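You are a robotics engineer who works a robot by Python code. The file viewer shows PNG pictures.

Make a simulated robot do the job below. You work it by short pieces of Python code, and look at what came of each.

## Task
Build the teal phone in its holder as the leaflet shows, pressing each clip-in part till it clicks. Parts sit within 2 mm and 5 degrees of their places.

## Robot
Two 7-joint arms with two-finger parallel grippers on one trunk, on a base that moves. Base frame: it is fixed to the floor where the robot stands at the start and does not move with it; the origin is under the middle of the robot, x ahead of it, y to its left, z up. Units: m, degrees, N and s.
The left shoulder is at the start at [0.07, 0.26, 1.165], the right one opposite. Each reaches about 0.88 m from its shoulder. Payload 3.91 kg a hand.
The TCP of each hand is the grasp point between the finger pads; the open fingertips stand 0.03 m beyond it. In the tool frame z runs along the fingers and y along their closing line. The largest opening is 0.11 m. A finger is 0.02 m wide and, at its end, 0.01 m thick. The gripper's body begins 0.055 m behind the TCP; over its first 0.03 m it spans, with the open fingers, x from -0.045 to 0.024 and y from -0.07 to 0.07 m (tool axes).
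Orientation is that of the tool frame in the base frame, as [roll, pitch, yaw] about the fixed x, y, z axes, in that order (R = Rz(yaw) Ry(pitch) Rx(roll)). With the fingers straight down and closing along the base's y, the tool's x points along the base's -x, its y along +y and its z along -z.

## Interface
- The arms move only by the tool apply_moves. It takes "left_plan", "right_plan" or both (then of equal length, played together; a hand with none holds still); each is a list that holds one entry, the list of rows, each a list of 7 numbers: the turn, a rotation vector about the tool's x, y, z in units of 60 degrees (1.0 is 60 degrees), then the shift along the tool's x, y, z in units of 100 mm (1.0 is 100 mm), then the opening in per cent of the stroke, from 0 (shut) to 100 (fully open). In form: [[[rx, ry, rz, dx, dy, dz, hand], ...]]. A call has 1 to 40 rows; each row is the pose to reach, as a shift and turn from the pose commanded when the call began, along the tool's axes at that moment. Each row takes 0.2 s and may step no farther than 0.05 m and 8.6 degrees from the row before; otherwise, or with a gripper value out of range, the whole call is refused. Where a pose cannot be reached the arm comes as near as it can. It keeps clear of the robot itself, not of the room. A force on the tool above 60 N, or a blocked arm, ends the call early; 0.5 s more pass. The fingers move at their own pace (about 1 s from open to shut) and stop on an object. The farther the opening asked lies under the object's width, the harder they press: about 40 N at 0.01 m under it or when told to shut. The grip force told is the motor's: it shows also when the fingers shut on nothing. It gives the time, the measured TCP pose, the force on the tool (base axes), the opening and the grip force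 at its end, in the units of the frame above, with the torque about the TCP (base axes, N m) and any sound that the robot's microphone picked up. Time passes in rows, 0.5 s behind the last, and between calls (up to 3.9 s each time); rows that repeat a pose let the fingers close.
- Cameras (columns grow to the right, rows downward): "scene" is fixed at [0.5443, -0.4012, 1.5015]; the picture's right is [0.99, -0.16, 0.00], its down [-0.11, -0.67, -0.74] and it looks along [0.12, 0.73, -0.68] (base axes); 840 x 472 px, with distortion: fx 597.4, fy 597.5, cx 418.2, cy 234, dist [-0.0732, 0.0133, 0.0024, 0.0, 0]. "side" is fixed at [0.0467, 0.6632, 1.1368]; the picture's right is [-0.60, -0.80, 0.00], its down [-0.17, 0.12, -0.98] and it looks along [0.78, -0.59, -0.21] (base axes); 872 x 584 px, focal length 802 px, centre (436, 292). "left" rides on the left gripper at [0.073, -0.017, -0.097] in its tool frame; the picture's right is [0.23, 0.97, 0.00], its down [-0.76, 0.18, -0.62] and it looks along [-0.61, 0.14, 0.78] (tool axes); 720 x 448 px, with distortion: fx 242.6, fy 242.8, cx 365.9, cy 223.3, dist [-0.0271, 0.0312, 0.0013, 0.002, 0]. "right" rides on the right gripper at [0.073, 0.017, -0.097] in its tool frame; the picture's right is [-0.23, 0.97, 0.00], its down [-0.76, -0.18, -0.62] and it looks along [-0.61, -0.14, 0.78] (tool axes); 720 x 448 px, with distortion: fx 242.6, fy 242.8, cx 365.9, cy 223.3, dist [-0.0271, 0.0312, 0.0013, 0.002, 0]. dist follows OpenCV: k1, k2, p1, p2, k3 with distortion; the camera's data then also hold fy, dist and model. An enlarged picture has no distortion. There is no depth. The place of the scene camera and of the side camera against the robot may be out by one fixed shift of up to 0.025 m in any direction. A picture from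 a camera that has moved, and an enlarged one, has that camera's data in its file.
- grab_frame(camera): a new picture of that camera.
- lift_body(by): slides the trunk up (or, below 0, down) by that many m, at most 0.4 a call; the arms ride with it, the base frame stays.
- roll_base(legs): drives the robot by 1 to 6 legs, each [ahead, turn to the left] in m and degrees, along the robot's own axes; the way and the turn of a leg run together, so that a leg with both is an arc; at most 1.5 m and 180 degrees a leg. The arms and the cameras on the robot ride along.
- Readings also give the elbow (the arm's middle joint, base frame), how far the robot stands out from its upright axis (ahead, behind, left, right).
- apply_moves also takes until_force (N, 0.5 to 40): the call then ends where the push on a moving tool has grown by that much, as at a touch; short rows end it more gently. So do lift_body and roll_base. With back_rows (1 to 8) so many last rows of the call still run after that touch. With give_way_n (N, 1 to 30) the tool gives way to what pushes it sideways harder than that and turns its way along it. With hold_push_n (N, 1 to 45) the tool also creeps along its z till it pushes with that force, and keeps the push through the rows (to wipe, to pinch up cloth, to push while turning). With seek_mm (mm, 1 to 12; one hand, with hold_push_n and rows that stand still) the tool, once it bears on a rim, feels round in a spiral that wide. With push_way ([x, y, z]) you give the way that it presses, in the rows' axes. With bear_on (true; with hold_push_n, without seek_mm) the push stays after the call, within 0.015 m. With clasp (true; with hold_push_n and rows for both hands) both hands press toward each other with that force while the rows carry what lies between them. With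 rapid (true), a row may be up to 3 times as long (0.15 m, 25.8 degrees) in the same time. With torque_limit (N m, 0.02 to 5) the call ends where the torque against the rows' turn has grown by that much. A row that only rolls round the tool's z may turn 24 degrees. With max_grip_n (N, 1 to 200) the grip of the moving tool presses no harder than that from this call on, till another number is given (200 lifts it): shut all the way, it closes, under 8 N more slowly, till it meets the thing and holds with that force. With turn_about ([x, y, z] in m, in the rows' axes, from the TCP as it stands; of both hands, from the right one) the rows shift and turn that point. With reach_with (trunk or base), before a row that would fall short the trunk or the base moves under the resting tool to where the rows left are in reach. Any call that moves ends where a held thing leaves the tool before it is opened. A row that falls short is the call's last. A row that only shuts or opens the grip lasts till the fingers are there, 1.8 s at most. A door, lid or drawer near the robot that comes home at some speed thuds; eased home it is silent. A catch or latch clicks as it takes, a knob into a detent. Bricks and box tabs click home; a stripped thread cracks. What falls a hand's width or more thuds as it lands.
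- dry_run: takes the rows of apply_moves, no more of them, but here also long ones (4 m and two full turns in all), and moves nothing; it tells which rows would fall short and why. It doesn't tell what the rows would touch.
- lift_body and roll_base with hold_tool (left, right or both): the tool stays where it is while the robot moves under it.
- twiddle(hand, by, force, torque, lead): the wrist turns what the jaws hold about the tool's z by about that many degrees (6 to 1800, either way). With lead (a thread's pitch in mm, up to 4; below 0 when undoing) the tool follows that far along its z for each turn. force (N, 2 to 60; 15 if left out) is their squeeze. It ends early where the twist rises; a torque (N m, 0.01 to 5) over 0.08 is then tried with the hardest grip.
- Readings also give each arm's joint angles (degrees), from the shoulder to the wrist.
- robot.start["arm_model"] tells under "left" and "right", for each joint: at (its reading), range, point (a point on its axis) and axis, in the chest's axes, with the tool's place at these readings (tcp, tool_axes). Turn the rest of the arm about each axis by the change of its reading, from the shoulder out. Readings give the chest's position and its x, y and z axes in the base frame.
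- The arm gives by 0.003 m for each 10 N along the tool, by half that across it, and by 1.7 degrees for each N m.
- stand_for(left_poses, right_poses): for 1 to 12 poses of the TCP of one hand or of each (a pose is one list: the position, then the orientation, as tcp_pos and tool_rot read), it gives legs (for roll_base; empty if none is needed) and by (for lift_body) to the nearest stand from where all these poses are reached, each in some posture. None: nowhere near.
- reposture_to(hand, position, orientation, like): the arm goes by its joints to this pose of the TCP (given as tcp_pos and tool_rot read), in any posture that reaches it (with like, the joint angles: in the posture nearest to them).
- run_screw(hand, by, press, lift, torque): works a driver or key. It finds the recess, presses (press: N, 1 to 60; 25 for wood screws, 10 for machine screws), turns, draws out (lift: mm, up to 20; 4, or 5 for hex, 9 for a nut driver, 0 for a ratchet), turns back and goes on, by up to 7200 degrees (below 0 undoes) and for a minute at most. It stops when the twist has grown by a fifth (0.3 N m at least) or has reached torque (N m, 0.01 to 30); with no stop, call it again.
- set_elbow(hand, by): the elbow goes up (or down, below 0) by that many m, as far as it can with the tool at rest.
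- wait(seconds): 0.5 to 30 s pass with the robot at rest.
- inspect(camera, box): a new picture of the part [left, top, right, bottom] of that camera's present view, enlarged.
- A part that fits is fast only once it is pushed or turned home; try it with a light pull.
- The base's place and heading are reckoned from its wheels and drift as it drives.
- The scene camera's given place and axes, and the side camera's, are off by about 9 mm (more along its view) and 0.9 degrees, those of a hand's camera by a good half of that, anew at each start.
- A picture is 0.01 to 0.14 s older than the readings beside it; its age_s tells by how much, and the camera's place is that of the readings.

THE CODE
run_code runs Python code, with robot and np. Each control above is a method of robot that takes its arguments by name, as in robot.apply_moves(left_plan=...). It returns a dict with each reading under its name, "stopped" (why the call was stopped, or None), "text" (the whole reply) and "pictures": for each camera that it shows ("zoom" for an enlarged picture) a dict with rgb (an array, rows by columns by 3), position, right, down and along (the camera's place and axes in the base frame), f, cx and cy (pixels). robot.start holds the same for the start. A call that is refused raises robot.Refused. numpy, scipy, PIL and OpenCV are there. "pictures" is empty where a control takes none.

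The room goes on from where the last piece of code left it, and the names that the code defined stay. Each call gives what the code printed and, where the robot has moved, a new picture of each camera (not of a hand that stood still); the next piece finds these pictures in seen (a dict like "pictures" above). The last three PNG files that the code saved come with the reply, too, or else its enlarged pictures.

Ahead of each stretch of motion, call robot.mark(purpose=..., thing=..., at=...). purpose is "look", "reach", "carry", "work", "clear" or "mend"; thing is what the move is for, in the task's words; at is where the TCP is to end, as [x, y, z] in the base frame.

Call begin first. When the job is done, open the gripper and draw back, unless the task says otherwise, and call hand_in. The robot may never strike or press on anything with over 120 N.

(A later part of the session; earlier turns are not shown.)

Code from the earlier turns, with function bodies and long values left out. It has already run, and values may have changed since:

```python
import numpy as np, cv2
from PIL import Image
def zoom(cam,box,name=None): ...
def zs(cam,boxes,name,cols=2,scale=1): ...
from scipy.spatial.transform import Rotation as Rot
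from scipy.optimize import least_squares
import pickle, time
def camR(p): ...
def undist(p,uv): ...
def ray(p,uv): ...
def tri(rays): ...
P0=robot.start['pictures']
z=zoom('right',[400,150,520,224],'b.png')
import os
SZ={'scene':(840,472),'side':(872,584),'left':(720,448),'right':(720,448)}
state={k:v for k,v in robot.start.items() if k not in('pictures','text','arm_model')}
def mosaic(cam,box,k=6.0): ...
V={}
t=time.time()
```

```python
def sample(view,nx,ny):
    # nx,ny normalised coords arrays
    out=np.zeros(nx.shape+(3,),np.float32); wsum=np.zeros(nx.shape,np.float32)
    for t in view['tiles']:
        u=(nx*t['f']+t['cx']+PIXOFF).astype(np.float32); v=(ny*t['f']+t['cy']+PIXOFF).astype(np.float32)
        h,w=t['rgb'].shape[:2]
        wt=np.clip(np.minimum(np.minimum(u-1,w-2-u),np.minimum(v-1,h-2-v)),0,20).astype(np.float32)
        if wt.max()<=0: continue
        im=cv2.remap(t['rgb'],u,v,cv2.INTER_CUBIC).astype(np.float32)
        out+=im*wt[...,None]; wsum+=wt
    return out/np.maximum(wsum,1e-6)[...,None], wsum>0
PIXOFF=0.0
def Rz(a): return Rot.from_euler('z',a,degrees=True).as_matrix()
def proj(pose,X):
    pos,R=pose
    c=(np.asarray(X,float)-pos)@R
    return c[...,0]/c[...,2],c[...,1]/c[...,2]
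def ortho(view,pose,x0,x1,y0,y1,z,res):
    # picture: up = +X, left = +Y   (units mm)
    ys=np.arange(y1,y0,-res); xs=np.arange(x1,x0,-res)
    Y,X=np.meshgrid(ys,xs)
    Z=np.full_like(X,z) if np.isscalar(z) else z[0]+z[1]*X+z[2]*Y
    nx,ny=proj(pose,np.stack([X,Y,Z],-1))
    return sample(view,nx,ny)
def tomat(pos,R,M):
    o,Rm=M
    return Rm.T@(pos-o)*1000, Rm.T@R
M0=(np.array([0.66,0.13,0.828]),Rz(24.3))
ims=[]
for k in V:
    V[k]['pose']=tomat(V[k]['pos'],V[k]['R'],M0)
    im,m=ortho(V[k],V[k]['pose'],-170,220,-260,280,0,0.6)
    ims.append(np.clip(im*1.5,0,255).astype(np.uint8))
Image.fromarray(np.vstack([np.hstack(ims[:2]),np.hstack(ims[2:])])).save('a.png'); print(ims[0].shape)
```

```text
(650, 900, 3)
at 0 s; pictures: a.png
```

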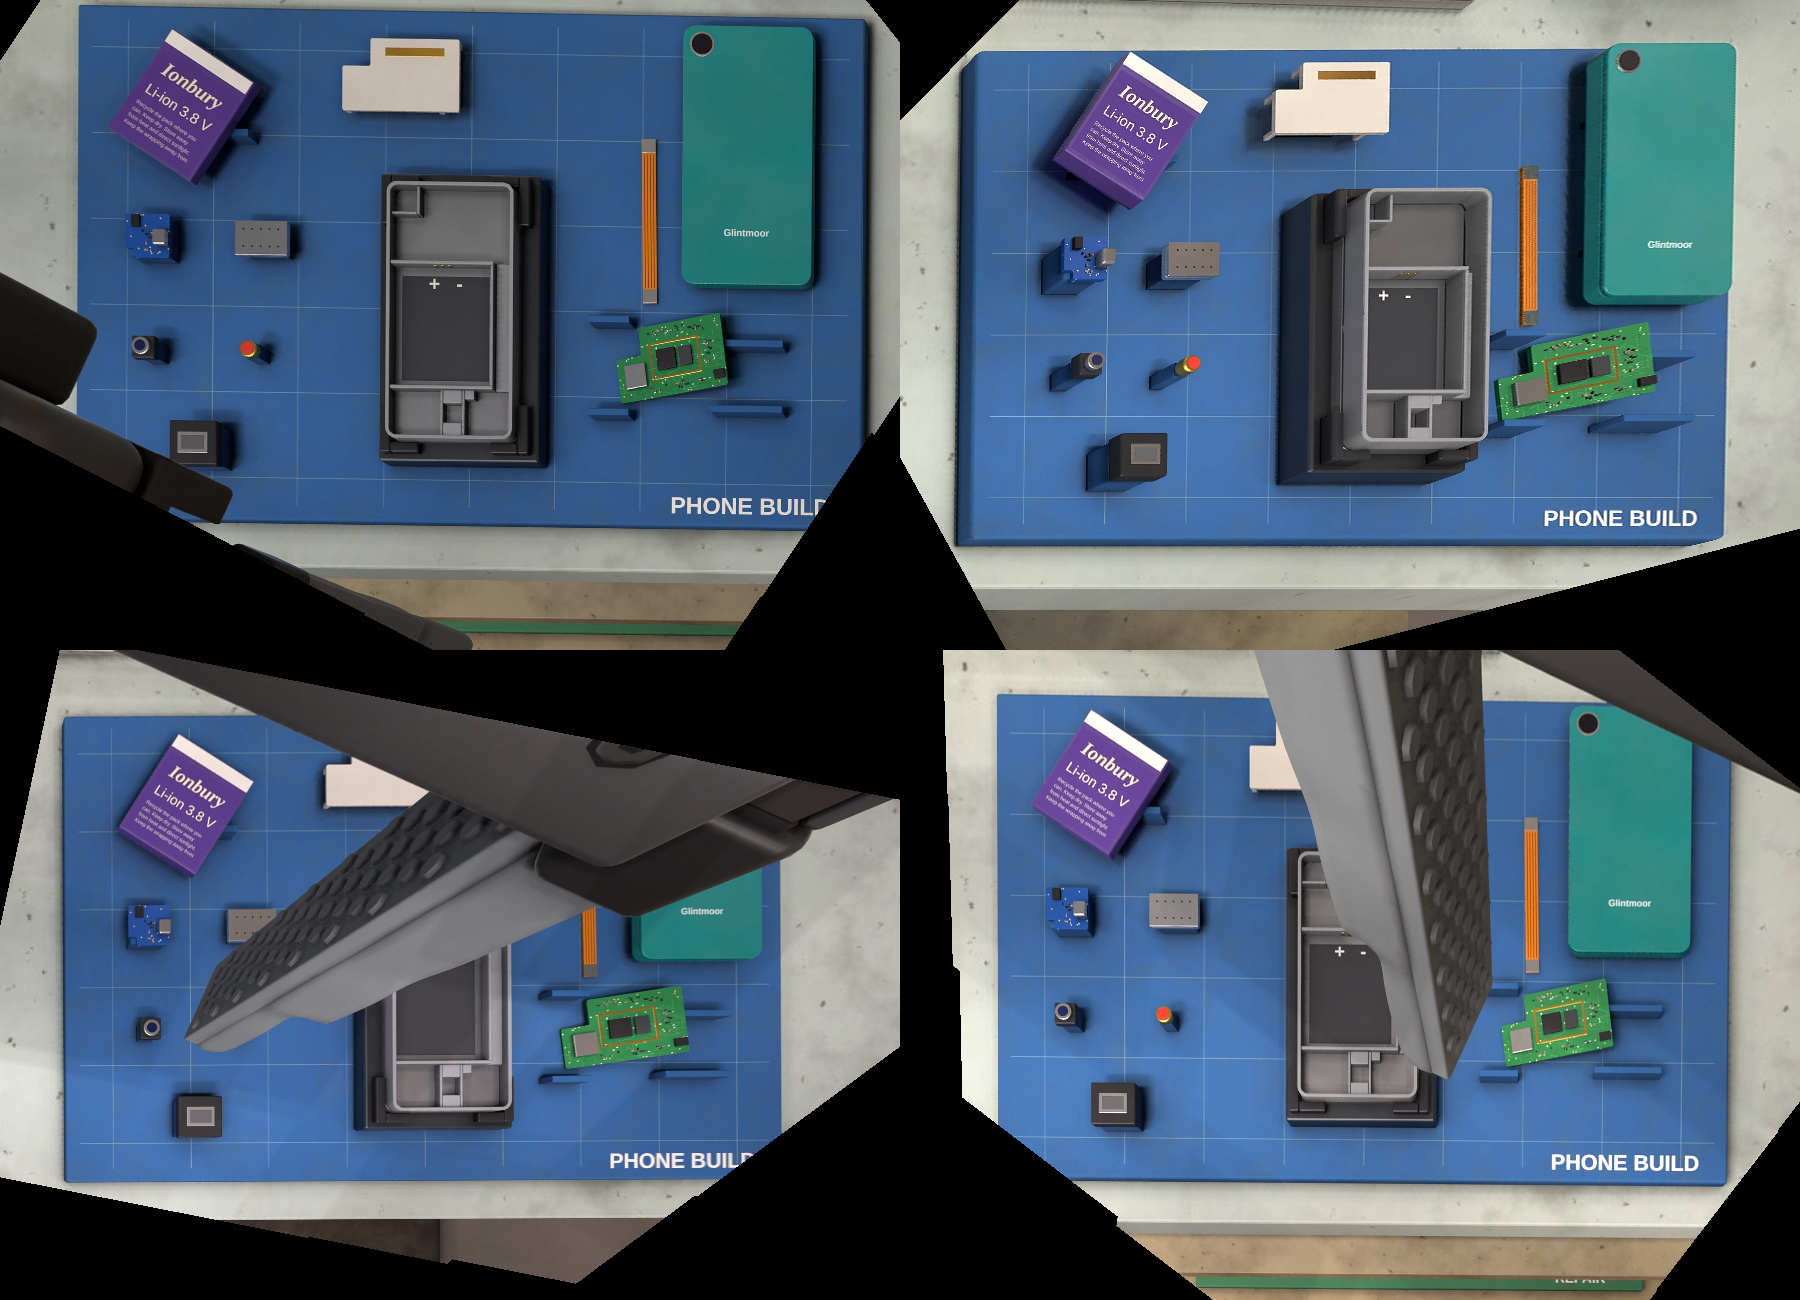

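```python
from scipy.ndimage import gaussian_filter, gaussian_filter1d, map_coordinates
def pose_from(p): return (np.array(p[:3]),Rot.from_rotvec(p[3:6]).as_matrix())
def pose_to(pose): return np.r_[pose[0],Rot.from_matrix(pose[1]).as_rotvec()]
init={'scene0':[((125,200),(128,46)),((-125,150),(214,472)),((-125,-200),(810,481)),((125,-100),(646,56))],
'side0':[((125,200),(122,90)),((-125,150),(205,497)),((-125,-100),(612,497)),((125,-100),(624,89))],
'left0':[((125,200),(111,102)),((-125,200),(114,493)),((-125,-100),(578,493)),((25,150),(190,258))],
'right0':[((125,200),(145,83)),((-125,200),(144,487)),((-125,-200),(783,492)),((125,-100),(625,90))]}
for k,c in init.items():
    old=tomat(V[k]['pos'],V[k]['R'],M0)
    G=np.array([[g[0],g[1],0] for g,_ in c],float)
    O=np.array([[220-0.6*p[1],280-0.6*p[0],0] for _,p in c],float)
    n=np.stack(proj(old,O),1)
    r=least_squares(lambda p:(np.stack(proj(pose_from(p),G),1)-n).ravel()*1000,pose_to(old),x_scale=[1,1,1,1e-3,1e-3,1e-3])
    V[k]['pose']=pose_from(r.x); print(k,np.round(r.fun,2),V[k]['pose'][0]-old[0])
def backproj(pose,nx,ny,z=0):
    d=np.stack([nx,ny,np.ones_like(nx)],-1)@pose[1].T
    s=(z-pose[0][2])/d[...,2]
    return pose[0]+d*s[...,None]
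def gridobs(view,pose,sw=2.5,seg=5.0,res=0.15):
    obs=[]
    offs=np.arange(-sw-1.5,sw+1.5+1e-6,res)
    for ax,vals,rng in ((0,np.arange(-125,126,50),(-218,218)),(1,np.arange(-200,201,50),(-138,138))):
        for val in vals:
            al=np.arange(rng[0],rng[1],0.25)
            A,O=np.meshgrid(al,offs,indexing='ij')
            P=np.zeros(A.shape+(3,)); P[...,ax]=val+O; P[...,1-ax]=A
            im,m=sample(view,*proj(pose,P))
            n=int(seg/0.25)
            for i in range(0,len(al)-n+1,n):
                if not m[i:i+n].all(): continue
                s=im[i:i+n]; mean=s.mean(0)
                bg=np.median(mean,0)
                if not(bg[2]>bg[0]*1.5 and bg[2]>35 and bg[2]>bg[1]*1.2): continue
                if (s.std(0).mean(0)>0.08*bg[2]+1.5).any(): continue
                pr=gaussian_filter1d(mean[:,0]+mean[:,1],1.0); b=np.median(pr)
                j=np.argmax(pr); amp=pr[j]-b
                if abs(offs[j])>sw or amp<6: continue
                far=np.abs(offs-offs[j])>1.2
                if np.abs(pr[far]-b).max()>0.45*amp: continue
                w=np.clip(pr-b-0.3*amp,0,None)*(~far); o=(w*offs).sum()/w.sum()
                p=np.zeros(3);p[ax]=val+o;p[1-ax]=al[i:i+n].mean()
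                a,b_=proj(pose,p); obs.append((a,b_,ax,val))
    return np.array(obs)
def gridres(pose,obs):
    P=backproj(pose,obs[:,0],obs[:,1])
    return P[np.arange(len(obs)),obs[:,2].astype(int)]-obs[:,3]
def fitgrid(view,sws=(2.5,1.0),verbose=True):
    for sw in sws:
        obs=gridobs(view,view['pose'],sw)
        r=least_squares(lambda p:gridres(pose_from(p),obs),pose_to(view['pose']),x_scale=[1,1,1,1e-3,1e-3,1e-3],loss='soft_l1',f_scale=0.1)
        view['pose']=pose_from(r.x); view['obs']=obs
    J=r.jac; cov=np.linalg.inv(J.T@J)*np.median(np.abs(r.fun))**2*2.2
    if verbose: print(view['cam'],len(obs),'mad',np.round(np.median(np.abs(r.fun)),3),'pos',np.round(view['pose'][0],2),'sd',np.round(np.sqrt(np.diag(cov))[:3],2))
for k in V: fitgrid(V[k])
for k in V:
    pos,R=V[k]['pose']; Rm=V[k]['R']@R.T; o=V[k]['pos']-Rm@pos/1000
    print(k,np.round(o,4),np.round(Rot.from_matrix(Rm).as_euler('xyz',degrees=True),2))
```

```text
scene0 [ 0.97  0.49 -0.4  -0.31  0.35  0.47 -0.86 -0.69] [-50.88428904  17.37741612  -2.92904624]
side0 [ 0.9  -0.61 -0.76  0.6   1.36 -0.72 -1.63  0.75] [-56.82585342   2.07670878  10.43283908]
left0 [ 0.08 -0.03  0.03  0.01  0.   -0.   -0.11  0.02] [-55.99811058   0.83928067  13.59413368]
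right0 [ 0.35 -1.3   0.18  0.64  0.23 -0.41 -1.02  1.01] [-56.49730227  -5.23730178  20.39232322]
scene 517 mad 0.024 pos [-366.98 -423.28  664.69] sd [0.03 0.03 0.05]
side 490 mad 0.019 pos [-394.02  746.44  321.93] sd [0.02 0.01 0.02]
left 403 mad 0.024 pos [-159.31  317.06  344.26] sd [0.02 0.01 0.03]
right 465 mad 0.043 pos [-326.55  -92.6   439.58] sd [0.03 0.06 0.04]
scene0 [0.7118 0.1406 0.8427] [ 0.5  -0.34 23.66]
side0 [0.7136 0.1427 0.82  ] [-0.23 -0.31 24.14]
left0 [0.7057 0.1565 0.8057] [-4.000e-02 -1.000e-02  2.459e+01]
right0 [0.7134 0.1603 0.8089] [ 0.38 -0.71 23.93]
at 0 s; pictures: none, as the robot has not moved
```

```python
def gray(im): return im.mean(-1)
def hp(g,s): return gaussian_filter(g,1.0)-gaussian_filter(g,s)
def ncc(a,b,m=None):
    if m is None: m=np.ones(a.shape,bool)
    a=a[m]-a[m].mean(); b=b[m]-b[m].mean(); return (a*b).sum()/np.sqrt((a*a).sum()*(b*b).sum()+1e-9)
def height(keys,x,y,hx,hy,zr=(0,25),step=0.25,res=0.15):
    zs_=np.arange(zr[0],zr[1],step); sc=[]
    for z in zs_:
        g=[hp(gray(ortho(V[k],V[k]['pose'],x-hx,x+hx,y-hy,y+hy,z,res)[0]),8) for k in keys]
        sc.append(np.mean([ncc(g[i],g[j]) for i in range(len(g)) for j in range(i)]))
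    sc=np.array(sc); i=np.argmax(sc)
    z=zs_[i]
    if 0<i<len(sc)-1: z+=step*0.5*(sc[i-1]-sc[i+1])/(sc[i-1]-2*sc[i]+sc[i+1])
    return round(z,2),round(sc[i],2)
def panel(k,x0,x1,y0,y1,z,res,gain=1.6,tick=5,polys=None,gamma=1.0):
    v=V[k] if isinstance(k,str) else k
    im,m=ortho(v,v['pose'],x0,x1,y0,y1,z,res)
    im=(255*np.clip(im*gain/255,0,1)**gamma).astype(np.uint8).copy()
    h,w=im.shape[:2]
    lab=tick if tick/res>=40 else tick*2
    for x in np.arange(np.ceil(x0/tick)*tick,x1,tick):
        r=int(round((x1-x)/res)); cv2.line(im,(0,r),(8,r),(255,255,0),1); cv2.line(im,(w-8,r),(w,r),(255,255,0),1)
        if x%lab==0: cv2.putText(im,'%g'%x,(9,r+4),0,0.38,(255,255,0),1,cv2.LINE_AA)
    for y in np.arange(np.ceil(y0/tick)*tick,y1,tick):
        c=int(round((y1-y)/res)); cv2.line(im,(c,0),(c,8),(255,255,0),1); cv2.line(im,(c,h-8),(c,h),(255,255,0),1)
        if y%lab==0: cv2.putText(im,'%g'%y,(c-10,20),0,0.38,(255,255,0),1,cv2.LINE_AA)
    for P in polys or []:
        P=np.array(P,float)
        if P.shape[1]==3:
            a,b=proj(v['pose'],P)
            if np.isscalar(z): P=backproj(v['pose'],a,b,z)
        pts=np.stack([(y1-P[:,1])/res,(x1-P[:,0])/res],1)
        cv2.polylines(im,[np.round(pts*16).astype(np.int32)],True,(255,60,60),1,cv2.LINE_AA,4)
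    return im
def save(ims,name='a.png',cols=None):
    cols=cols or len(ims)
    h=max(i.shape[0] for i in ims); w=max(i.shape[1] for i in ims)
    rows=(len(ims)+cols-1)//cols
    out=np.zeros((rows*(h+3),cols*(w+3),3),np.uint8)
    for i,im in enumerate(ims): out[(i//cols)*(h+3):(i//cols)*(h+3)+im.shape[0],(i%cols)*(w+3):(i%cols)*(w+3)+im.shape[1]]=im
    Image.fromarray(out).save(name)
save([panel('scene0',-150,150,-230,230,10,0.3,tick=10)])
```

```text
at 0 s; pictures: a.png
```

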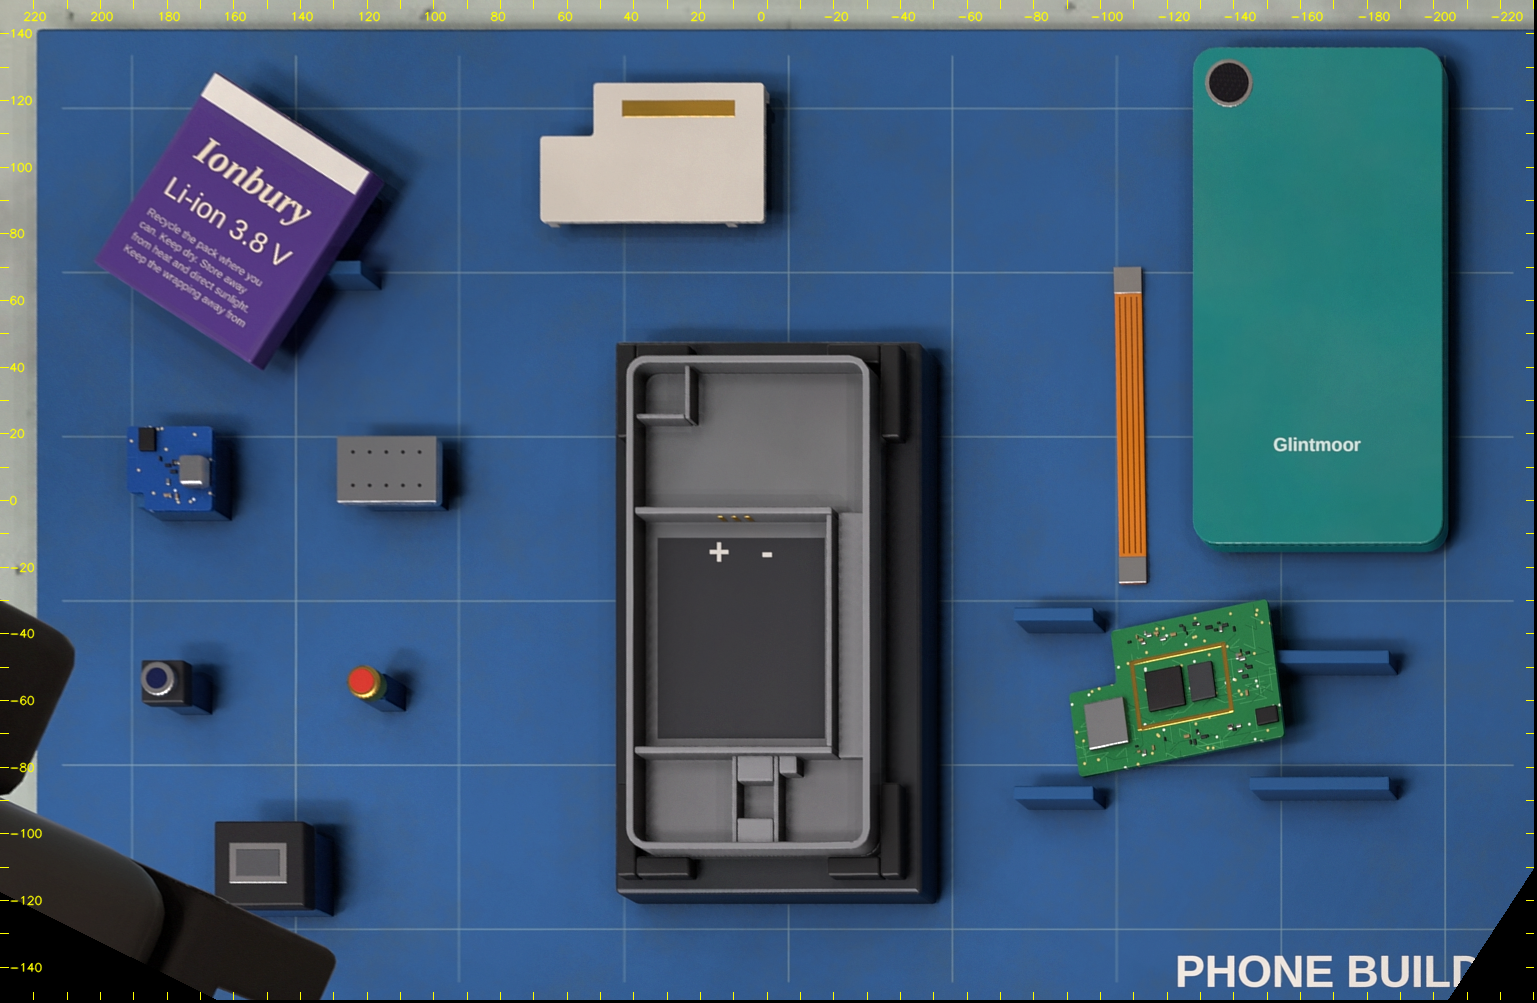

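```python
S,D,L,R_='scene0','side0','left0','right0'
def hs(keys,xs,ys,hx,hy,zr=(0,25),step=0.4,res=0.15,ref=None,z0=10):
    # feature seen at (xs,ys) in the ortho of ref at height z0
    ref=ref or keys[0]; a,b=proj(V[ref]['pose'],[xs,ys,z0])
    zs_=np.arange(zr[0],zr[1],step); sc=[]
    for z in zs_:
        x,y,_=backproj(V[ref]['pose'],np.array(a),np.array(b),z)
        g=[hp(gray(ortho(V[k],V[k]['pose'],x-hx,x+hx+1e-3,y-hy,y+hy+1e-3,z,res)[0]),8) for k in keys]
        sc.append(np.mean([ncc(g[i],g[j]) for i in range(len(g)) for j in range(i)]))
    sc=np.array(sc); i=np.argmax(sc); z=zs_[i]
    if 0<i<len(sc)-1: z+=step*0.5*(sc[i-1]-sc[i+1])/(sc[i-1]-2*sc[i]+sc[i+1])
    return np.round(backproj(V[ref]['pose'],np.array(a),np.array(b),z),2),round(sc[i],2)
for nm,args in dict(plus=([S,D,R_],-15.5,14,4,4),shield=([S,D,R_],9.5,114,7,12),speaker=([S,D,L,R_],-108.5,152.5,8,10),
  cam=([S,D,L,R_],-53.5,183,4,4),vib=([S,D,R_],-54.3,121.5,4,4),port=([S,D,L,R_],3,180,4,6),plate=([S,D],117.5,40,4,6),plate2=([S,D],117.5,12,4,6),
  coverT=([S,D,L,R_],16.5,-165,4,14),coverL=([S,D,R_],125,-138.5,7,7),cab1=([S,D,R_],62,-108,4,3.5),cab2=([S,D,L,R_],-17,-109.5,4,3.5),
  bat1=([S,D,L,R_],103,167,5,5),bat2=([S,D,L,R_],86,142,5,5),bat3=([S,D,L,R_],82,180,5,5),bat4=([S,D,L,R_],58,160,5,5),
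  mb1=([S,D,L,R_],-43,-112,3,4),mb2=([S,D,L,R_],-38,-140,4,5),mb3=([S,D,L,R_],-70,-130,3,6),mb4=([S,D,L,R_],-78,-100,3,4),mb5=([S,D,L,R_],-53,-144,4,4),mb6=([S,D,L,R_],-74,-114,3,4)).items():
    print(nm,*hs(*args))
save([panel(k,-115,50,-45,50,17,0.18,gain=2.2) for k in (S,D,L)])
```

```text
plus [-17.14  11.95  13.06] 0.73
shield [ 10.17 114.96   8.83] 0.87
speaker [-109.62  150.     12.85] 0.87
cam [-54.92 180.25  12.97] 0.66
vib [-54.69 120.82  10.82] 0.31
port [  3.42 180.68   9.26] 0.42
plate [118.13  40.6    9.15] 0.89
plate2 [118.15  12.59   9.12] 0.86
coverT [  16.85 -164.77    9.41] 0.7
coverL [ 125.32 -138.32    9.58] 0.81
cab1 [  67.75 -103.77    1.22] 0.4
cab2 [ -12.29 -105.28    1.19] 0.68
bat1 [100.82 164.26  13.04] 0.87
bat2 [ 83.9  139.38  13.04] 0.85
bat3 [ 79.88 177.15  13.09] 0.72
bat4 [ 56.02 157.28  13.05] 0.69
mb1 [ -40.6  -109.69    5.14] 0.47
mb2 [ -37.39 -139.47    8.78] 0.7
mb3 [ -68.57 -128.59    6.86] 0.55
mb4 [-74.52 -96.11   2.12] 0.77
mb5 [ -52.73 -143.76    9.44] 0.6
mb6 [ -71.39 -111.24    4.17] 0.48
at 0 s; pictures: a.png
```

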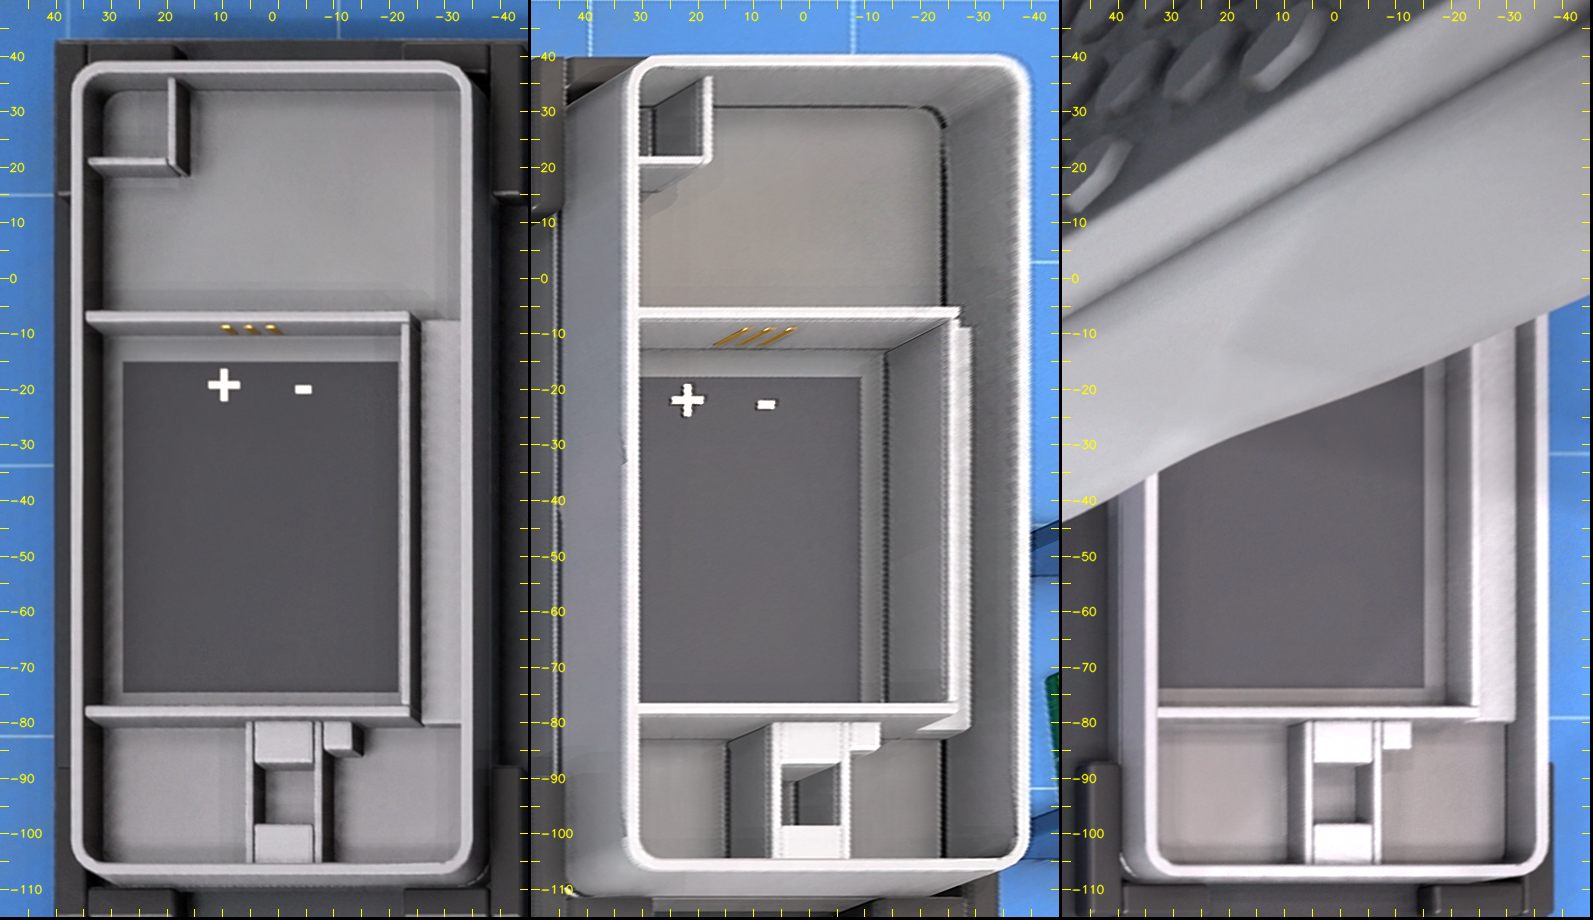

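```python
save([panel(k,-110,-72,-38,38,17.3,0.09,gain=1.9,tick=2) for k in (S,D,L,R_)],cols=2)
```

```text
at 0 s; pictures: a.png
```

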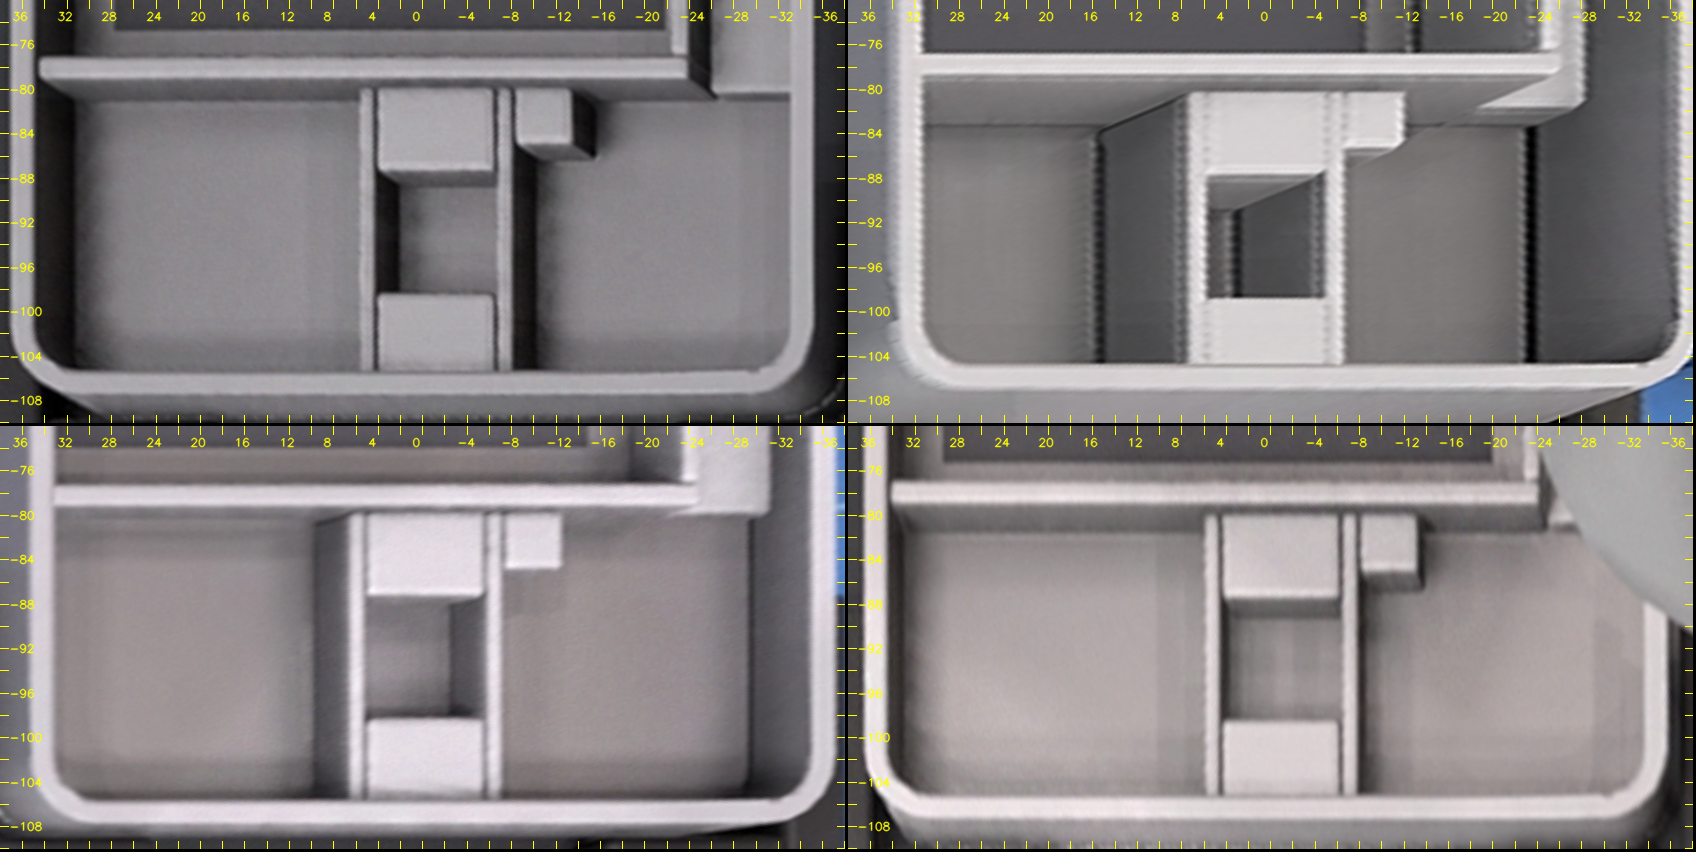

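```python
save([panel(k,-14,42,-38,38,17.5,0.09,gain=1.9,tick=2) for k in (S,D)],cols=2)
ims=[]
for (x,y,z,h) in ((10,115,8.83,18),(3.5+7,178,9.1,18),(-109.6,148,12.85,18)):
    ims+= [panel(k,x-h+2,x+h-2,y-h,y+h,z,0.09,gain=2.0,tick=2,gamma=0.8) for k in (S,D,L,R_)]
save(ims,'b.png',cols=4)
```

```text
at 0 s; pictures: a.png, b.png
```

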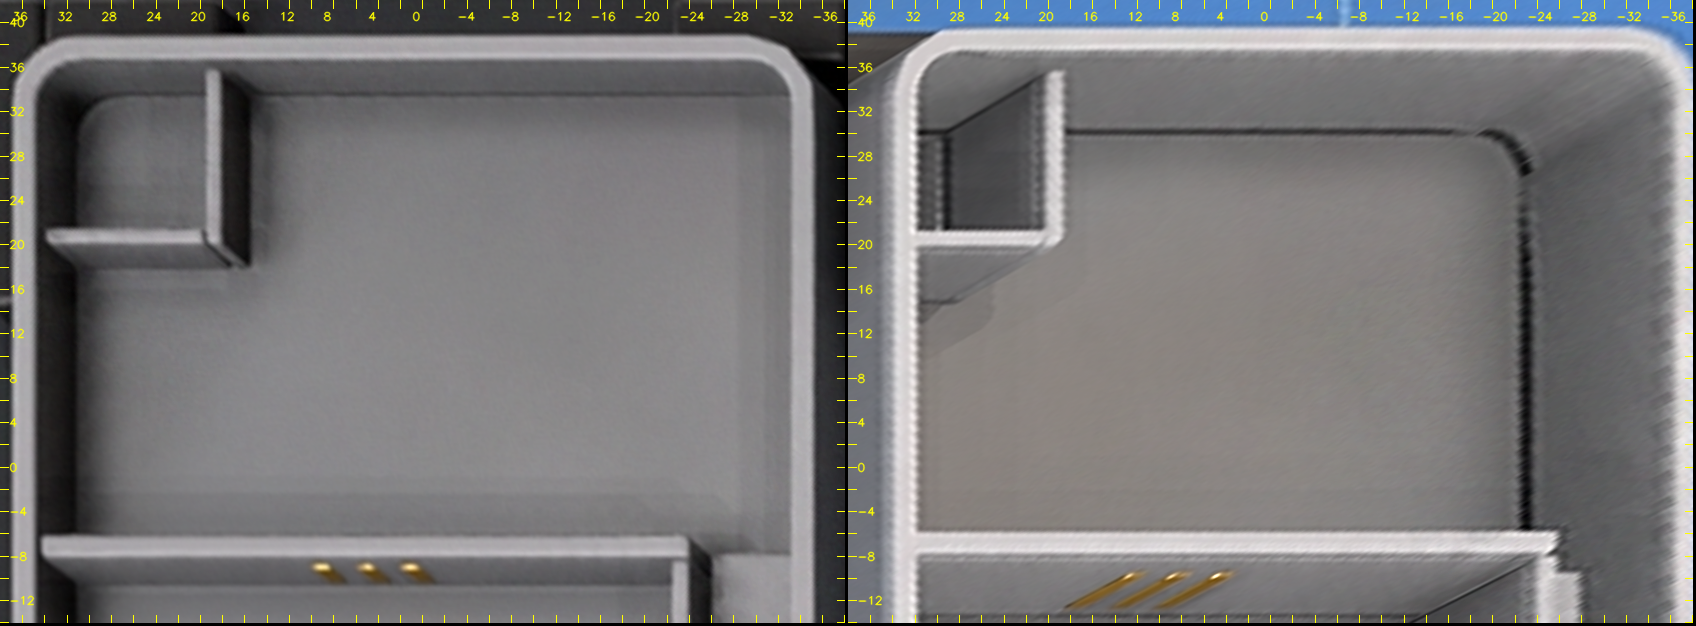

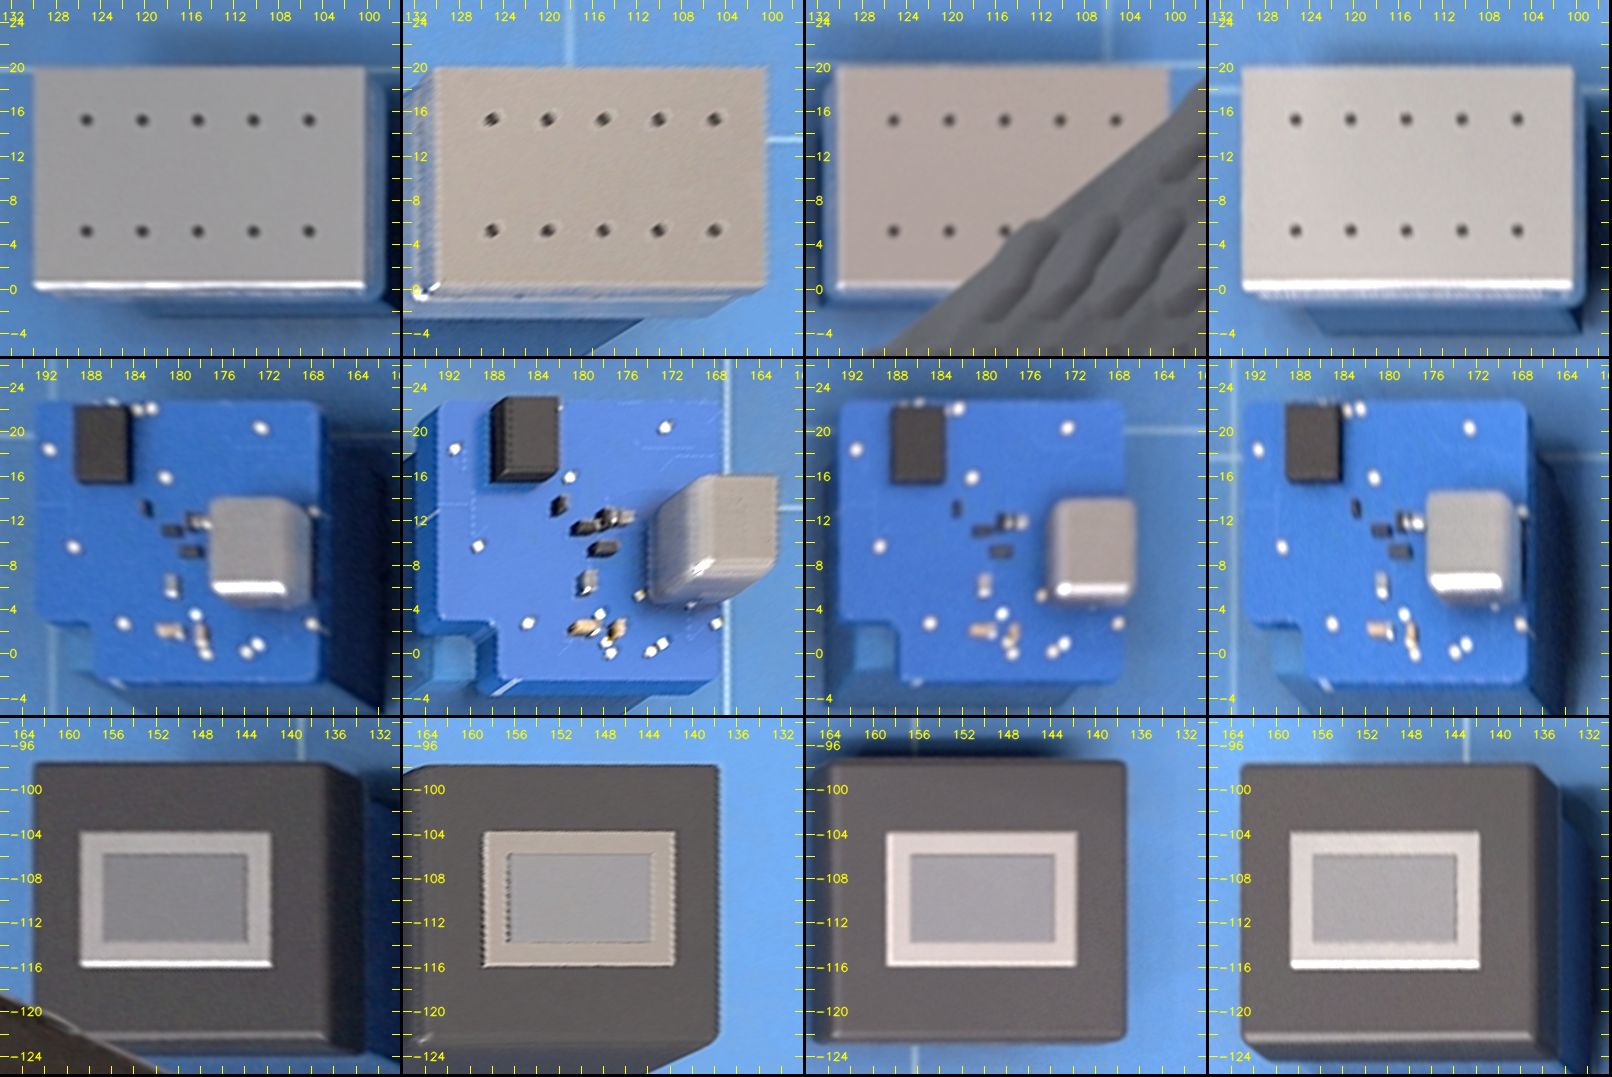

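```python
ims=[]
for (x,y,z,h) in ((-55,180,12,11),(-55,120,11,11)):
    ims+= [panel(k,x-h+2,x+h-2,y-h,y+h,z,0.06,gain=2.0,tick=2,gamma=0.7) for k in (S,D,L,R_)]
save(ims,'a.png',cols=4)
# plane of main board top by photo-consistency
def mbscore(p,keys=(S,D,L,R_),ret=False):
    pl=(p[0]+57*p[1]+122*p[2],p[1],p[2])
    g=[hp(gray(ortho(V[k],V[k]['pose'],-85,-25,-160,-85,pl,0.15)[0]),6) for k in keys]
    ims=[ortho(V[k],V[k]['pose'],-85,-25,-160,-85,pl,0.15)[0] for k in keys[:1]]
    gm=(ims[0][...,1]>ims[0][...,2]*1.25)&(ims[0][...,1]>ims[0][...,0]*1.25)
    gm=cv2.erode(cv2.morphologyEx(gm.astype(np.uint8),cv2.MORPH_CLOSE,np.ones((9,9))),np.ones((7,7)))>0
    return -np.mean([ncc(g[i],g[j],gm) for i in range(len(g)) for j in range(i)])
from scipy.optimize import minimize
pts=np.array([[-40.6,-109.69,5.14],[-37.39,-139.47,8.78],[-68.57,-128.59,6.86],[-74.52,-96.11,2.12],[-52.73,-143.76,9.44],[-71.39,-111.24,4.17]])
c=np.linalg.lstsq(np.c_[np.ones(6),pts[:,0]+57,pts[:,1]+122],pts[:,2],rcond=None)[0]; print(c)
r=minimize(mbscore,c-[0.2,0,0],method='Nelder-Mead',options=dict(initial_simplex=np.array([c-[0.2,0,0],c-[0.5,0,0],c+[-0.2,0.01,0],c+[-0.2,0,0.01]]),maxfev=60))
print(r.x,r.fun); p=r.x; MBPL=(p[0]+57*p[1]+122*p[2],p[1],p[2])
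save([panel(k,-86,-24,-162,-84,MBPL,0.1,gain=2.0,tick=2,gamma=0.8) for k in (S,D,L,R_)],'b.png',cols=2)
```

```text
[ 6.17070194  0.0270756  -0.13616871]
[ 6.11412785  0.01721565 -0.13705171] -0.7769407629966736
at 0 s; pictures: a.png, b.png
```

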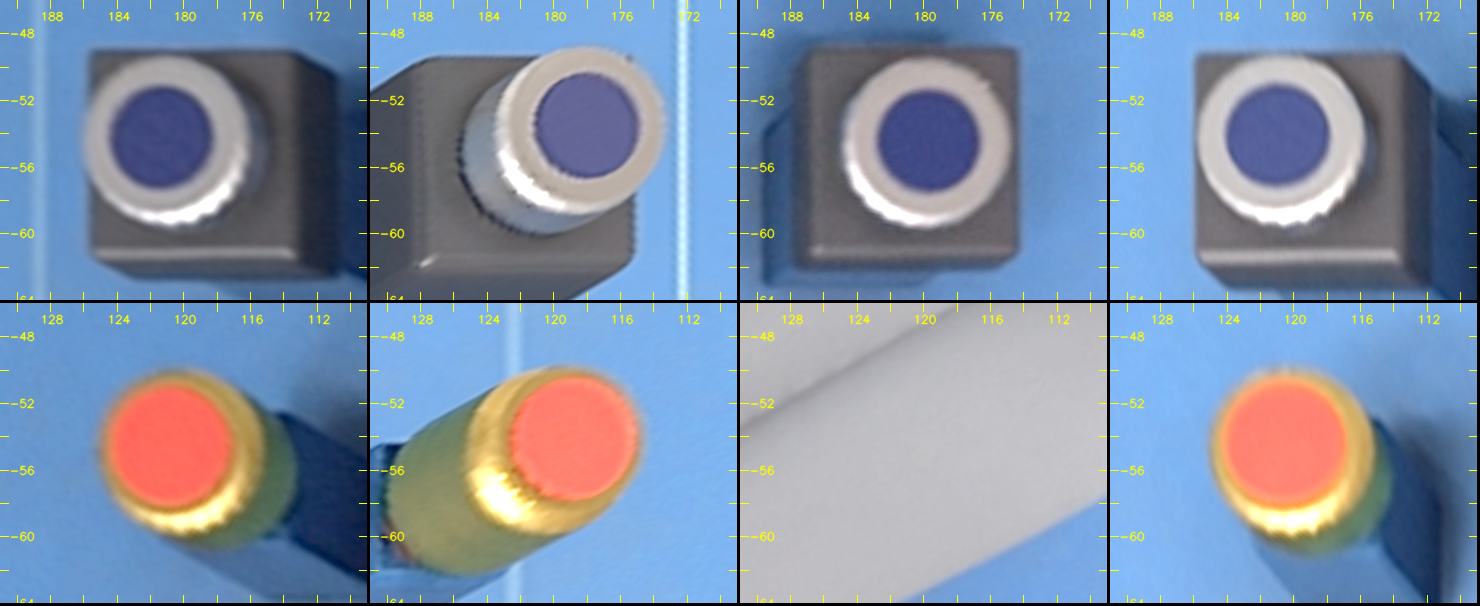

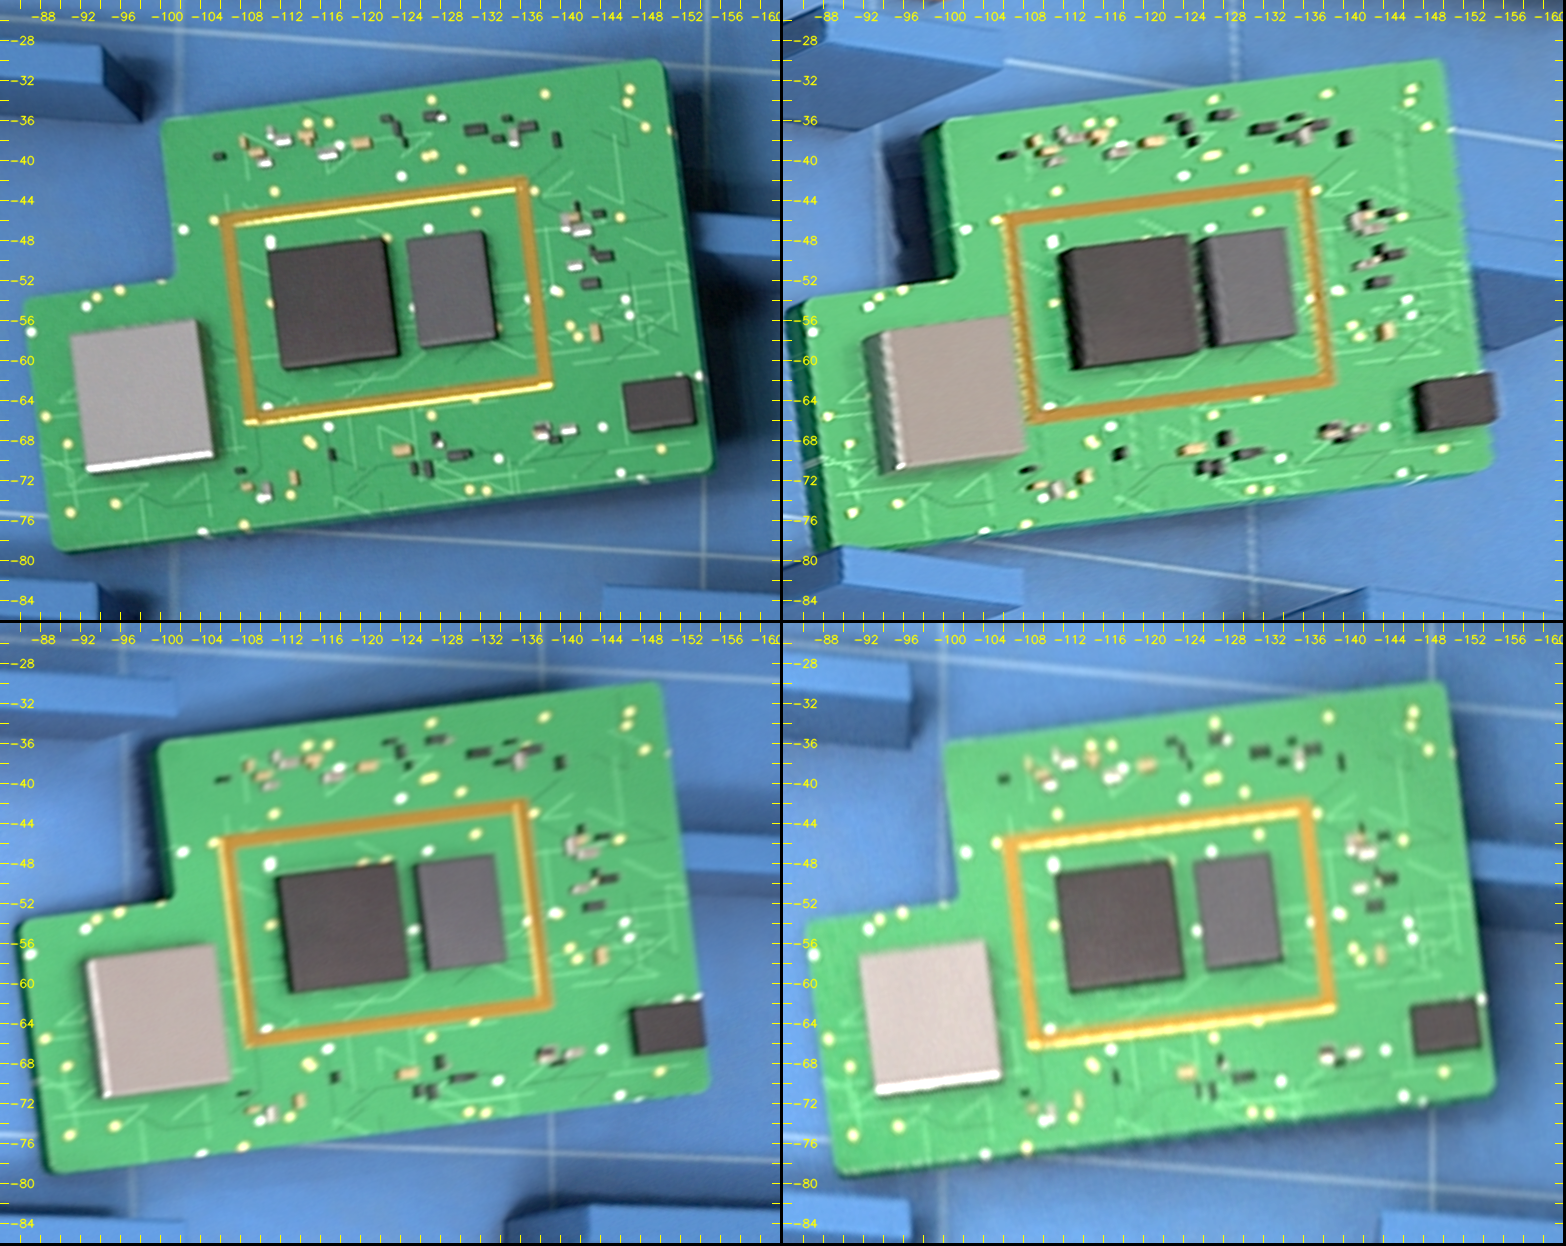

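```python
zs('side',[[240,230,330,295],[390,210,480,275],[690,70,810,140],[240,140,470,300]],'a.png')
ims=[zoom('scene',[270,310,380,390])['rgb'],zoom('left',[205,130,325,204])['rgb'],zoom('left',[410,170,530,244])['rgb'],zoom('right',[205,175,325,249])['rgb']]
save(ims,'b.png',cols=2)
for k in ('left','right'):
    print(robot.start[k+'_tcp_pos'],robot.start[k+'_tool_rot'])
```

```text
[0.5044, 0.3963, 1.0532] [179.9, 0.0, 179.9]
[0.5212, -0.0789, 1.1466] [-179.9, 0.0, -180.0]
at 0 s; pictures: a.png, b.png
```

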